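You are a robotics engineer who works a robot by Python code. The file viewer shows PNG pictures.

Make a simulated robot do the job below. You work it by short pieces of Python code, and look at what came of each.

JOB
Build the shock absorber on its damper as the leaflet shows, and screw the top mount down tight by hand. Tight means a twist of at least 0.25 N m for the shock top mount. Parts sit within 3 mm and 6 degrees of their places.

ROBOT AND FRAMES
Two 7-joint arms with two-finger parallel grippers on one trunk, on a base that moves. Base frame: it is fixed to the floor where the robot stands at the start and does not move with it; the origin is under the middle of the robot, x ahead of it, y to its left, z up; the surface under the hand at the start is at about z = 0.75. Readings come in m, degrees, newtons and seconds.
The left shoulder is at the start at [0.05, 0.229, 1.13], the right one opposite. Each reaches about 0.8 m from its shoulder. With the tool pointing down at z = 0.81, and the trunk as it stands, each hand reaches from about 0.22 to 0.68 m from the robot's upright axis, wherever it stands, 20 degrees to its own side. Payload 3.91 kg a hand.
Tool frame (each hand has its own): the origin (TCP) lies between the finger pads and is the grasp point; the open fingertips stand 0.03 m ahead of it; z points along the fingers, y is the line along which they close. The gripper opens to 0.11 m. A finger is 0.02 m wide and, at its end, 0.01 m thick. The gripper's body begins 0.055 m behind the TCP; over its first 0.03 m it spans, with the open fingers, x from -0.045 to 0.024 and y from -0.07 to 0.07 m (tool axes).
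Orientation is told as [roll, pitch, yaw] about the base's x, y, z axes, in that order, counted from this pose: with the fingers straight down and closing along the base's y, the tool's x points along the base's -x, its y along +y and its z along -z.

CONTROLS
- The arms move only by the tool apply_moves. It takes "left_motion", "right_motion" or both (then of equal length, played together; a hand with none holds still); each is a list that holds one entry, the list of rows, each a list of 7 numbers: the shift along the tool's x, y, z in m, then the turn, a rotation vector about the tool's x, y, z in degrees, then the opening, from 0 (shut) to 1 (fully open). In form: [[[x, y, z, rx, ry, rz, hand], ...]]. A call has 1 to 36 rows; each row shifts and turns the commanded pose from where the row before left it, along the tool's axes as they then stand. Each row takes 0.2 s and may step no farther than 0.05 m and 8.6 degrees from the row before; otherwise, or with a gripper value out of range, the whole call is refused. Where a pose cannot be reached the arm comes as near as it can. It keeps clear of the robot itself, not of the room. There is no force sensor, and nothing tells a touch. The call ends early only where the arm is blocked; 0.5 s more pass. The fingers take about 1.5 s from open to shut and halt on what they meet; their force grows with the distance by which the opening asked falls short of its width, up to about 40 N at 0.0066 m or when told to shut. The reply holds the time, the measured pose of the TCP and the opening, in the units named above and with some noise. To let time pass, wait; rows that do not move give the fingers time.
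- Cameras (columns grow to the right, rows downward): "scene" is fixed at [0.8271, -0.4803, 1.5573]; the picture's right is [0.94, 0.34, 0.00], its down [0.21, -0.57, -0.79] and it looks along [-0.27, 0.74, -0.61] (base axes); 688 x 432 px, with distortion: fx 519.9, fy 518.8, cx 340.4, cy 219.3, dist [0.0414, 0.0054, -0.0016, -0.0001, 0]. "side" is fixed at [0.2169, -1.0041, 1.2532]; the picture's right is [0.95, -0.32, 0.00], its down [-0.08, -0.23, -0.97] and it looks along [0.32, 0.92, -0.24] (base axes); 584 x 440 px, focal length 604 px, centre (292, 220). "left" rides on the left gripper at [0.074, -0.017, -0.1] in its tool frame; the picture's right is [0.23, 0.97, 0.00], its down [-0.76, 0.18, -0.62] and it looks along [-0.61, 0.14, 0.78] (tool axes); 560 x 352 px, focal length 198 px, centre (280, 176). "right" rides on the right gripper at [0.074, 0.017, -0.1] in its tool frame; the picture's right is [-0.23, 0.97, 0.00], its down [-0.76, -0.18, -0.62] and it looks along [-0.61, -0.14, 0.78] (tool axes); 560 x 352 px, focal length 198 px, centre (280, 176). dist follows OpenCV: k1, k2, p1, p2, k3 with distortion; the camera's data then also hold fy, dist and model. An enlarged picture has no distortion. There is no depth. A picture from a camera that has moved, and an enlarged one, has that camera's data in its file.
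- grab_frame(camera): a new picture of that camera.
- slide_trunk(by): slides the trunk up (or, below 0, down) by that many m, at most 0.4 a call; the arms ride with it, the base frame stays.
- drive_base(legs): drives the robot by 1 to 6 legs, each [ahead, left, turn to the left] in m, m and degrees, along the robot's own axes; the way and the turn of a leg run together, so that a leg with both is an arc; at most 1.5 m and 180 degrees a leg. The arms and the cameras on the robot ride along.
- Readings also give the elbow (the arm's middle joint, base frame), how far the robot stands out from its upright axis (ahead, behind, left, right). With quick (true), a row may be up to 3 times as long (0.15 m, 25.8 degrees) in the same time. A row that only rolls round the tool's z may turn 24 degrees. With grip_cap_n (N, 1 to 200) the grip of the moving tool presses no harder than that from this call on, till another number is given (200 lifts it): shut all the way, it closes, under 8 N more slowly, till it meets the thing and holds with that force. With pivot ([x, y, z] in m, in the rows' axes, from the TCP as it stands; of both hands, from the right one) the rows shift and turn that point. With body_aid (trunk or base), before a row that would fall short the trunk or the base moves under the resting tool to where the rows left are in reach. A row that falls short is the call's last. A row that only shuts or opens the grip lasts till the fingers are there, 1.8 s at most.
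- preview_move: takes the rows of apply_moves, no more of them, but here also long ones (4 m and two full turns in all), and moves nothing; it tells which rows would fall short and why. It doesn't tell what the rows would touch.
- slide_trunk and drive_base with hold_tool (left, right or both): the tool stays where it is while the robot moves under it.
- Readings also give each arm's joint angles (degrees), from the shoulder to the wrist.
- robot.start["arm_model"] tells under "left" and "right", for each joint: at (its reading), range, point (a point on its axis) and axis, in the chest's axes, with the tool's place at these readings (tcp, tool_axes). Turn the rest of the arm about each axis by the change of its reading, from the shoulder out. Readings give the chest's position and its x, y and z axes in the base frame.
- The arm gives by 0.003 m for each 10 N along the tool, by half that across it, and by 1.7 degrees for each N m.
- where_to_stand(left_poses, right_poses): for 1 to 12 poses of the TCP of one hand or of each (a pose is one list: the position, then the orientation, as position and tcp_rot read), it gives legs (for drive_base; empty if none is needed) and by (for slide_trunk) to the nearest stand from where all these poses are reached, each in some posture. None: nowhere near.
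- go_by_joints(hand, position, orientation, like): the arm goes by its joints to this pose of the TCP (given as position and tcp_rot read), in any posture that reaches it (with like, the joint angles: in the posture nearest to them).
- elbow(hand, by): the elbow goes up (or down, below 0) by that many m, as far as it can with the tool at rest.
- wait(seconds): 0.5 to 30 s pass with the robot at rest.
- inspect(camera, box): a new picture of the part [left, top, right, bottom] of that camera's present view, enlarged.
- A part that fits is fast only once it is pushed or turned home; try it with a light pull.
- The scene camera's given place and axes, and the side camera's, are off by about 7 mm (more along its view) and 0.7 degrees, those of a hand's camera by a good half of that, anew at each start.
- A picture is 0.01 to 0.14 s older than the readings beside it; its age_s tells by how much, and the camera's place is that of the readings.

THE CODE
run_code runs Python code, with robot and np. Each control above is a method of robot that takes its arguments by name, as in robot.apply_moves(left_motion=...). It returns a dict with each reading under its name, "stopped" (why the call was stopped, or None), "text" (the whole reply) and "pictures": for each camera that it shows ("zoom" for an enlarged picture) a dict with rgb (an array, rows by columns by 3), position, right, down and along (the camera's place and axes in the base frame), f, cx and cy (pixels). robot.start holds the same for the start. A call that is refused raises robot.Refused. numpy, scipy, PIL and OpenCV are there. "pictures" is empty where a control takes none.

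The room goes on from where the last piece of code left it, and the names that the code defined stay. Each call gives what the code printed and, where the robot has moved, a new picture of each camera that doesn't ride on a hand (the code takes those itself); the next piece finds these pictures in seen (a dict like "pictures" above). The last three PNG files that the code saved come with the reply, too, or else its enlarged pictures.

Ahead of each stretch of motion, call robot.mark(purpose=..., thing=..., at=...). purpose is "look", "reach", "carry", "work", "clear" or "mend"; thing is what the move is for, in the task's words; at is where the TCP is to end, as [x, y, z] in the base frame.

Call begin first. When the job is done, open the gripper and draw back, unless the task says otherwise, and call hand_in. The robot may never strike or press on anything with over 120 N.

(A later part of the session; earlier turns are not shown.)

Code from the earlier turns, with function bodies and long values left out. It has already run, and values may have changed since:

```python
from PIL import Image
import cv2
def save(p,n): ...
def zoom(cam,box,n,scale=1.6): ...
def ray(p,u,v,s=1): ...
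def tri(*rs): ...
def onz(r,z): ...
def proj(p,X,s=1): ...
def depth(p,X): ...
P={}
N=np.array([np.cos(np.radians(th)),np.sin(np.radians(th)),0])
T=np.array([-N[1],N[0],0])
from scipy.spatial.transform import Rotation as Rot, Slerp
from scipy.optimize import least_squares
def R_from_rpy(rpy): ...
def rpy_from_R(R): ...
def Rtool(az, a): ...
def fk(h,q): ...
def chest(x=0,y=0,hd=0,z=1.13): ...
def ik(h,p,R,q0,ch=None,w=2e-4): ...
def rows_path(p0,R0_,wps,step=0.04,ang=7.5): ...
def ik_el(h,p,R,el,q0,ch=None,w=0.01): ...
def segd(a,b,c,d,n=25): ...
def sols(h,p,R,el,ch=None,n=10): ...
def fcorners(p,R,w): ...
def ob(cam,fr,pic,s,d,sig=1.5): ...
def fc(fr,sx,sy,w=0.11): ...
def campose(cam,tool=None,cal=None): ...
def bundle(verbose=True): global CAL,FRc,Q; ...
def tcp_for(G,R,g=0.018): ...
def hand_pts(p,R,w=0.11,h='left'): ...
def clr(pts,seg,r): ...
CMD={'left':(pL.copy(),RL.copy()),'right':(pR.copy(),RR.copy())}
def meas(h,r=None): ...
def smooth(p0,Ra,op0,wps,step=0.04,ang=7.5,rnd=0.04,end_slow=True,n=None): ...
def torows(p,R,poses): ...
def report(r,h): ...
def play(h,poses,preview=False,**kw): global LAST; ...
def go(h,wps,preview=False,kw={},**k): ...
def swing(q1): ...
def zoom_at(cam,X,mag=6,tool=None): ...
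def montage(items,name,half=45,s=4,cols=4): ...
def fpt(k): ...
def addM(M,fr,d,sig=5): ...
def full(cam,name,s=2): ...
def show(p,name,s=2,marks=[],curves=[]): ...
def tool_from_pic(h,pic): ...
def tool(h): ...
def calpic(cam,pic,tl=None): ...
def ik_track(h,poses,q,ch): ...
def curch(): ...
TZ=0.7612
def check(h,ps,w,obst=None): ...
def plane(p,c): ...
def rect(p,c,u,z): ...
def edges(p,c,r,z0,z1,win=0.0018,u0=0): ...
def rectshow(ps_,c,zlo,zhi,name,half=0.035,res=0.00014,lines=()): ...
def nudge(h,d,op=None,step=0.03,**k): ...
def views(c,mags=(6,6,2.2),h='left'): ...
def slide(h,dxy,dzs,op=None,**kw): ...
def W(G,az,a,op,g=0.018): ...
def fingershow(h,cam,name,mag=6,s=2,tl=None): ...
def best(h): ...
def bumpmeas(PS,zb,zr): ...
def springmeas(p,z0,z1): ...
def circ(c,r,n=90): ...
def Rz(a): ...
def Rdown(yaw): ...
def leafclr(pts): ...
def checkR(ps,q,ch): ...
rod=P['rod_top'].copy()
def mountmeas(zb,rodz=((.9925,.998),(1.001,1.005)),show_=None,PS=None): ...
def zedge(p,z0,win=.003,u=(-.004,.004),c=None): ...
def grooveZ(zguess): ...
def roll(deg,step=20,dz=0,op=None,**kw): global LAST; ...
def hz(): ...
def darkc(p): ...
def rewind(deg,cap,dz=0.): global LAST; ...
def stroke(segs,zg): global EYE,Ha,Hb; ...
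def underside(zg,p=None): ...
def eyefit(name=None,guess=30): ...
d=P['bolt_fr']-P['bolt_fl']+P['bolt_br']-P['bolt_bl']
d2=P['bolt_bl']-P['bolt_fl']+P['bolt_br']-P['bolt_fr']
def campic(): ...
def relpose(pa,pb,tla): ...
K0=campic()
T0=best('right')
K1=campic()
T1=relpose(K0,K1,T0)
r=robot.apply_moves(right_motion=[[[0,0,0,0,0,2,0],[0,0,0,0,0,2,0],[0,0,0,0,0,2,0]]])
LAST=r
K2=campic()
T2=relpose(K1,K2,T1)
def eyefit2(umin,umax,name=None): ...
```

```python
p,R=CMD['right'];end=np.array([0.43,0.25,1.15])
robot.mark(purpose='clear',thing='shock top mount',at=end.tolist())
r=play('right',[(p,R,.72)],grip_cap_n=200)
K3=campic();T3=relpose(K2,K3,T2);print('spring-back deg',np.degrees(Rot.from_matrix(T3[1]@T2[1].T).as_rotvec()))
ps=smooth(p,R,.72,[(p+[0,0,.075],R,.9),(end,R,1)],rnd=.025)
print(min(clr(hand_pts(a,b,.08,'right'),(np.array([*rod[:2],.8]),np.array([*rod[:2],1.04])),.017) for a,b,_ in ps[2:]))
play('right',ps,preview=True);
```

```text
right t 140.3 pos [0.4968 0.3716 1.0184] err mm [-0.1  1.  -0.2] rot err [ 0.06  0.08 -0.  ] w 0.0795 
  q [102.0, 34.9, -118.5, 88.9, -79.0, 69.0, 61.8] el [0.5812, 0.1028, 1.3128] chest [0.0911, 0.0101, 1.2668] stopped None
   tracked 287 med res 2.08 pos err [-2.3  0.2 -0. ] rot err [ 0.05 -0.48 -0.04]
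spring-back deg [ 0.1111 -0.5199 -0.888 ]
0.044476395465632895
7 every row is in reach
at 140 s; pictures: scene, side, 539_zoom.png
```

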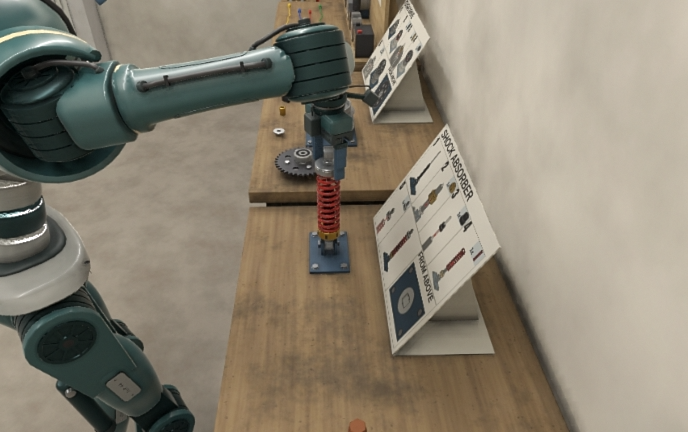

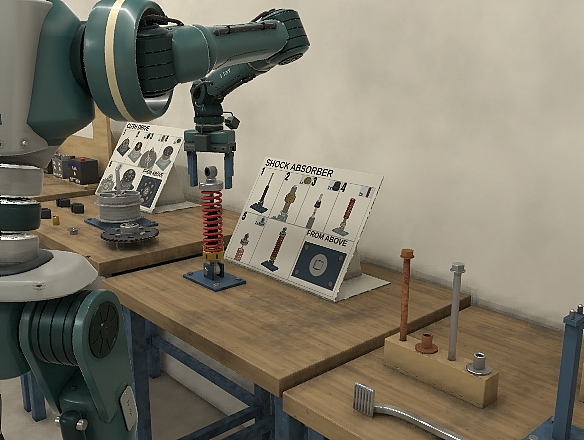

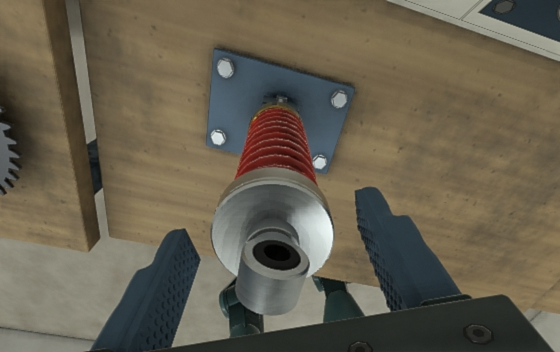

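```python
r=play('right',ps)
print('eye',eyefit2(-.008,.008),'underside',underside(.9864))
PS=[zoom_at('scene',[*rod[:2],.91],3),zoom_at('side',[*rod[:2],.91],3.3)]
rectshow(PS,rod,.775,1.05,'a.png',lines=(.0245,),half=.05,res=.00025)
for p in PS: print('spring top',springmeas(p,.95,.975),'bottom',springmeas(p,.845,.875),'collar',np.array(edges(p,rod,.0248,.824,.835)[:2])*1000)
show(zoom_at('side',[*rod[:2],.92]),'b.png',1.5)
sc=robot.grab_frame(camera='scene')['pictures']['scene']['rgb'].astype(int);s0=robot.start['pictures']['scene']['rgb'].astype(int)
sd=robot.grab_frame(camera='side')['pictures']['side']['rgb'].astype(int);d0=robot.start['pictures']['side']['rgb'].astype(int)
df=lambda a,b:np.clip(np.abs(a-b*a.mean()/b.mean()).mean(2)*3,0,255).astype(np.uint8)
Image.fromarray(np.hstack([df(sc,s0),df(sd,d0)[:432]])).save('c.png')
```

```text
right t 142.2 pos [0.4287 0.2478 1.1491] err mm [-1.3 -2.2 -0.9] rot err [ 0.13  0.15 -0.  ] w 0.1099 
  q [123.2, 50.0, -113.5, 122.5, -70.9, 81.5, 79.1] el [0.603, 0.0022, 1.3783] chest [0.0911, 0.0102, 1.2665] stopped None
eye (np.float64(24.505358958632886), np.float64(0.08639097744378432)) underside (0.9864048949170366, array([986.4, 986.4, 986.3, 986.4]))
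spring top [-0.275 23.875] bottom [-0.275 23.775] collar [-0.4647 24.7158]
spring top [-0.3  23.55] bottom [-0.275 23.675] collar [-0.7348 25.051 ]
at 142 s; pictures: scene, side, a.png, b.png, c.png
```

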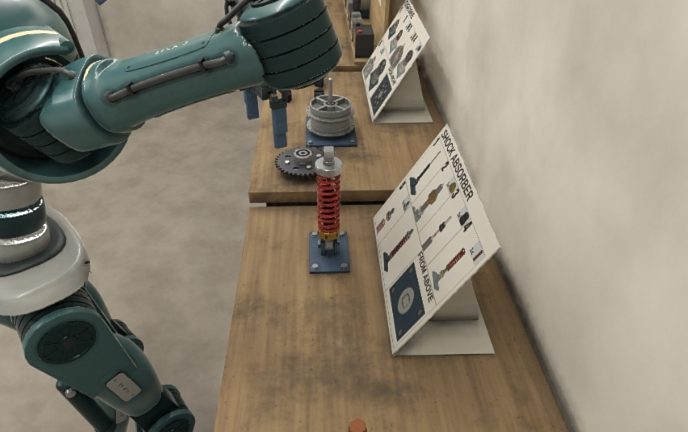

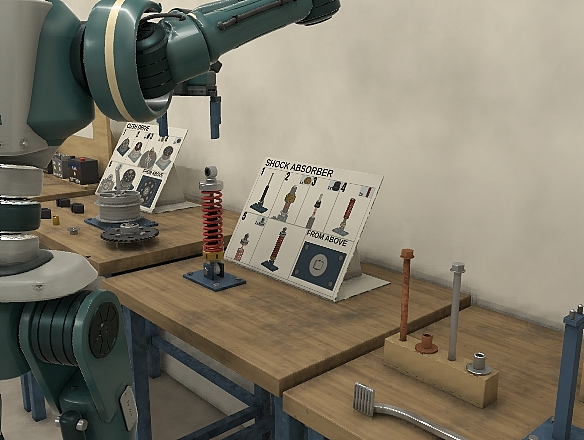

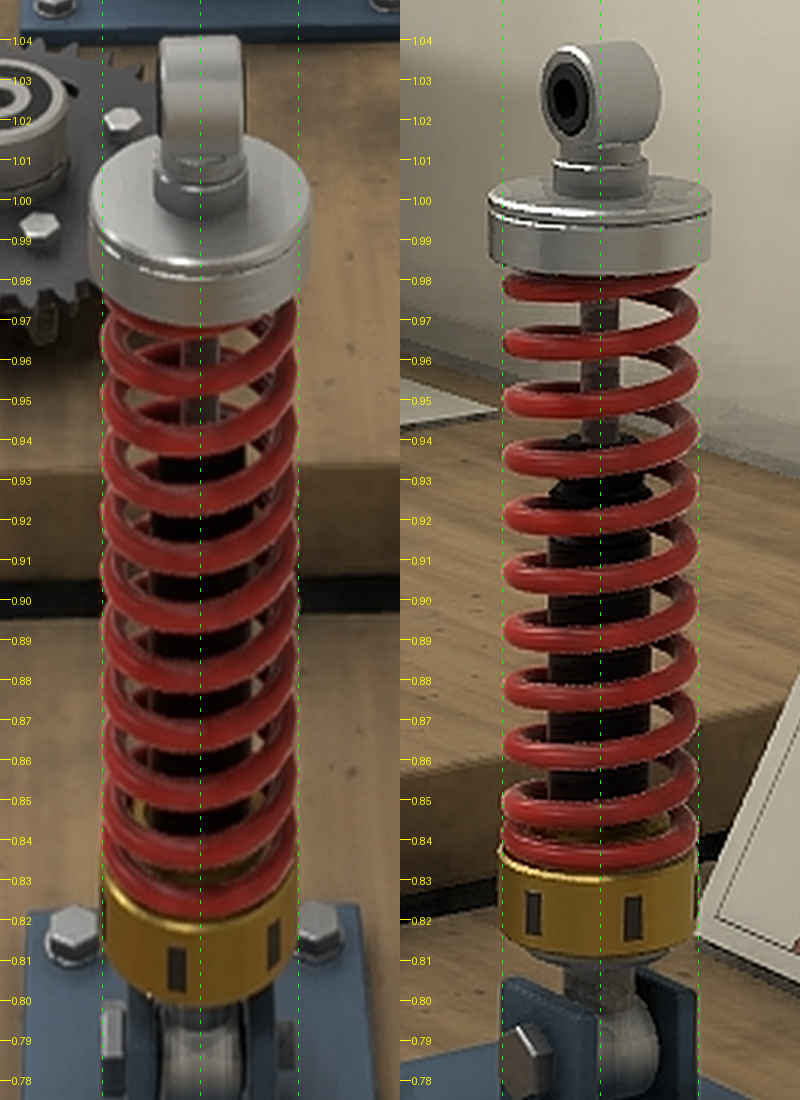

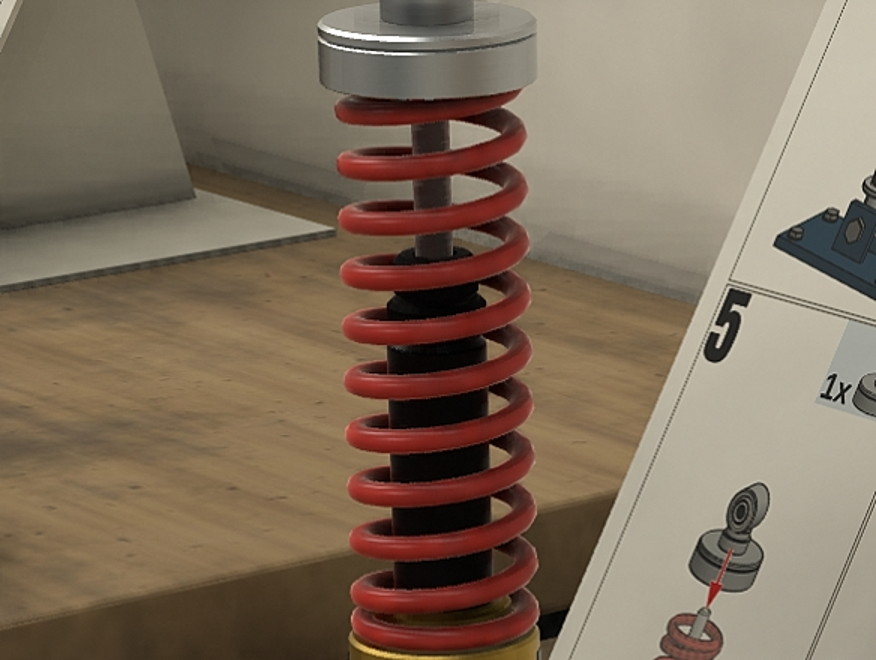

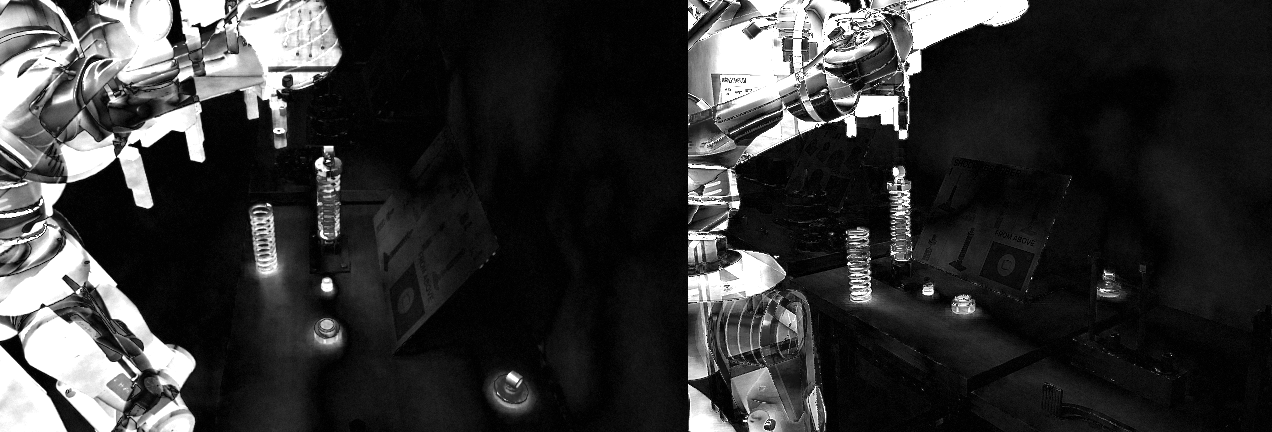

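Request:
hand_in()

```text
Handed in.
```

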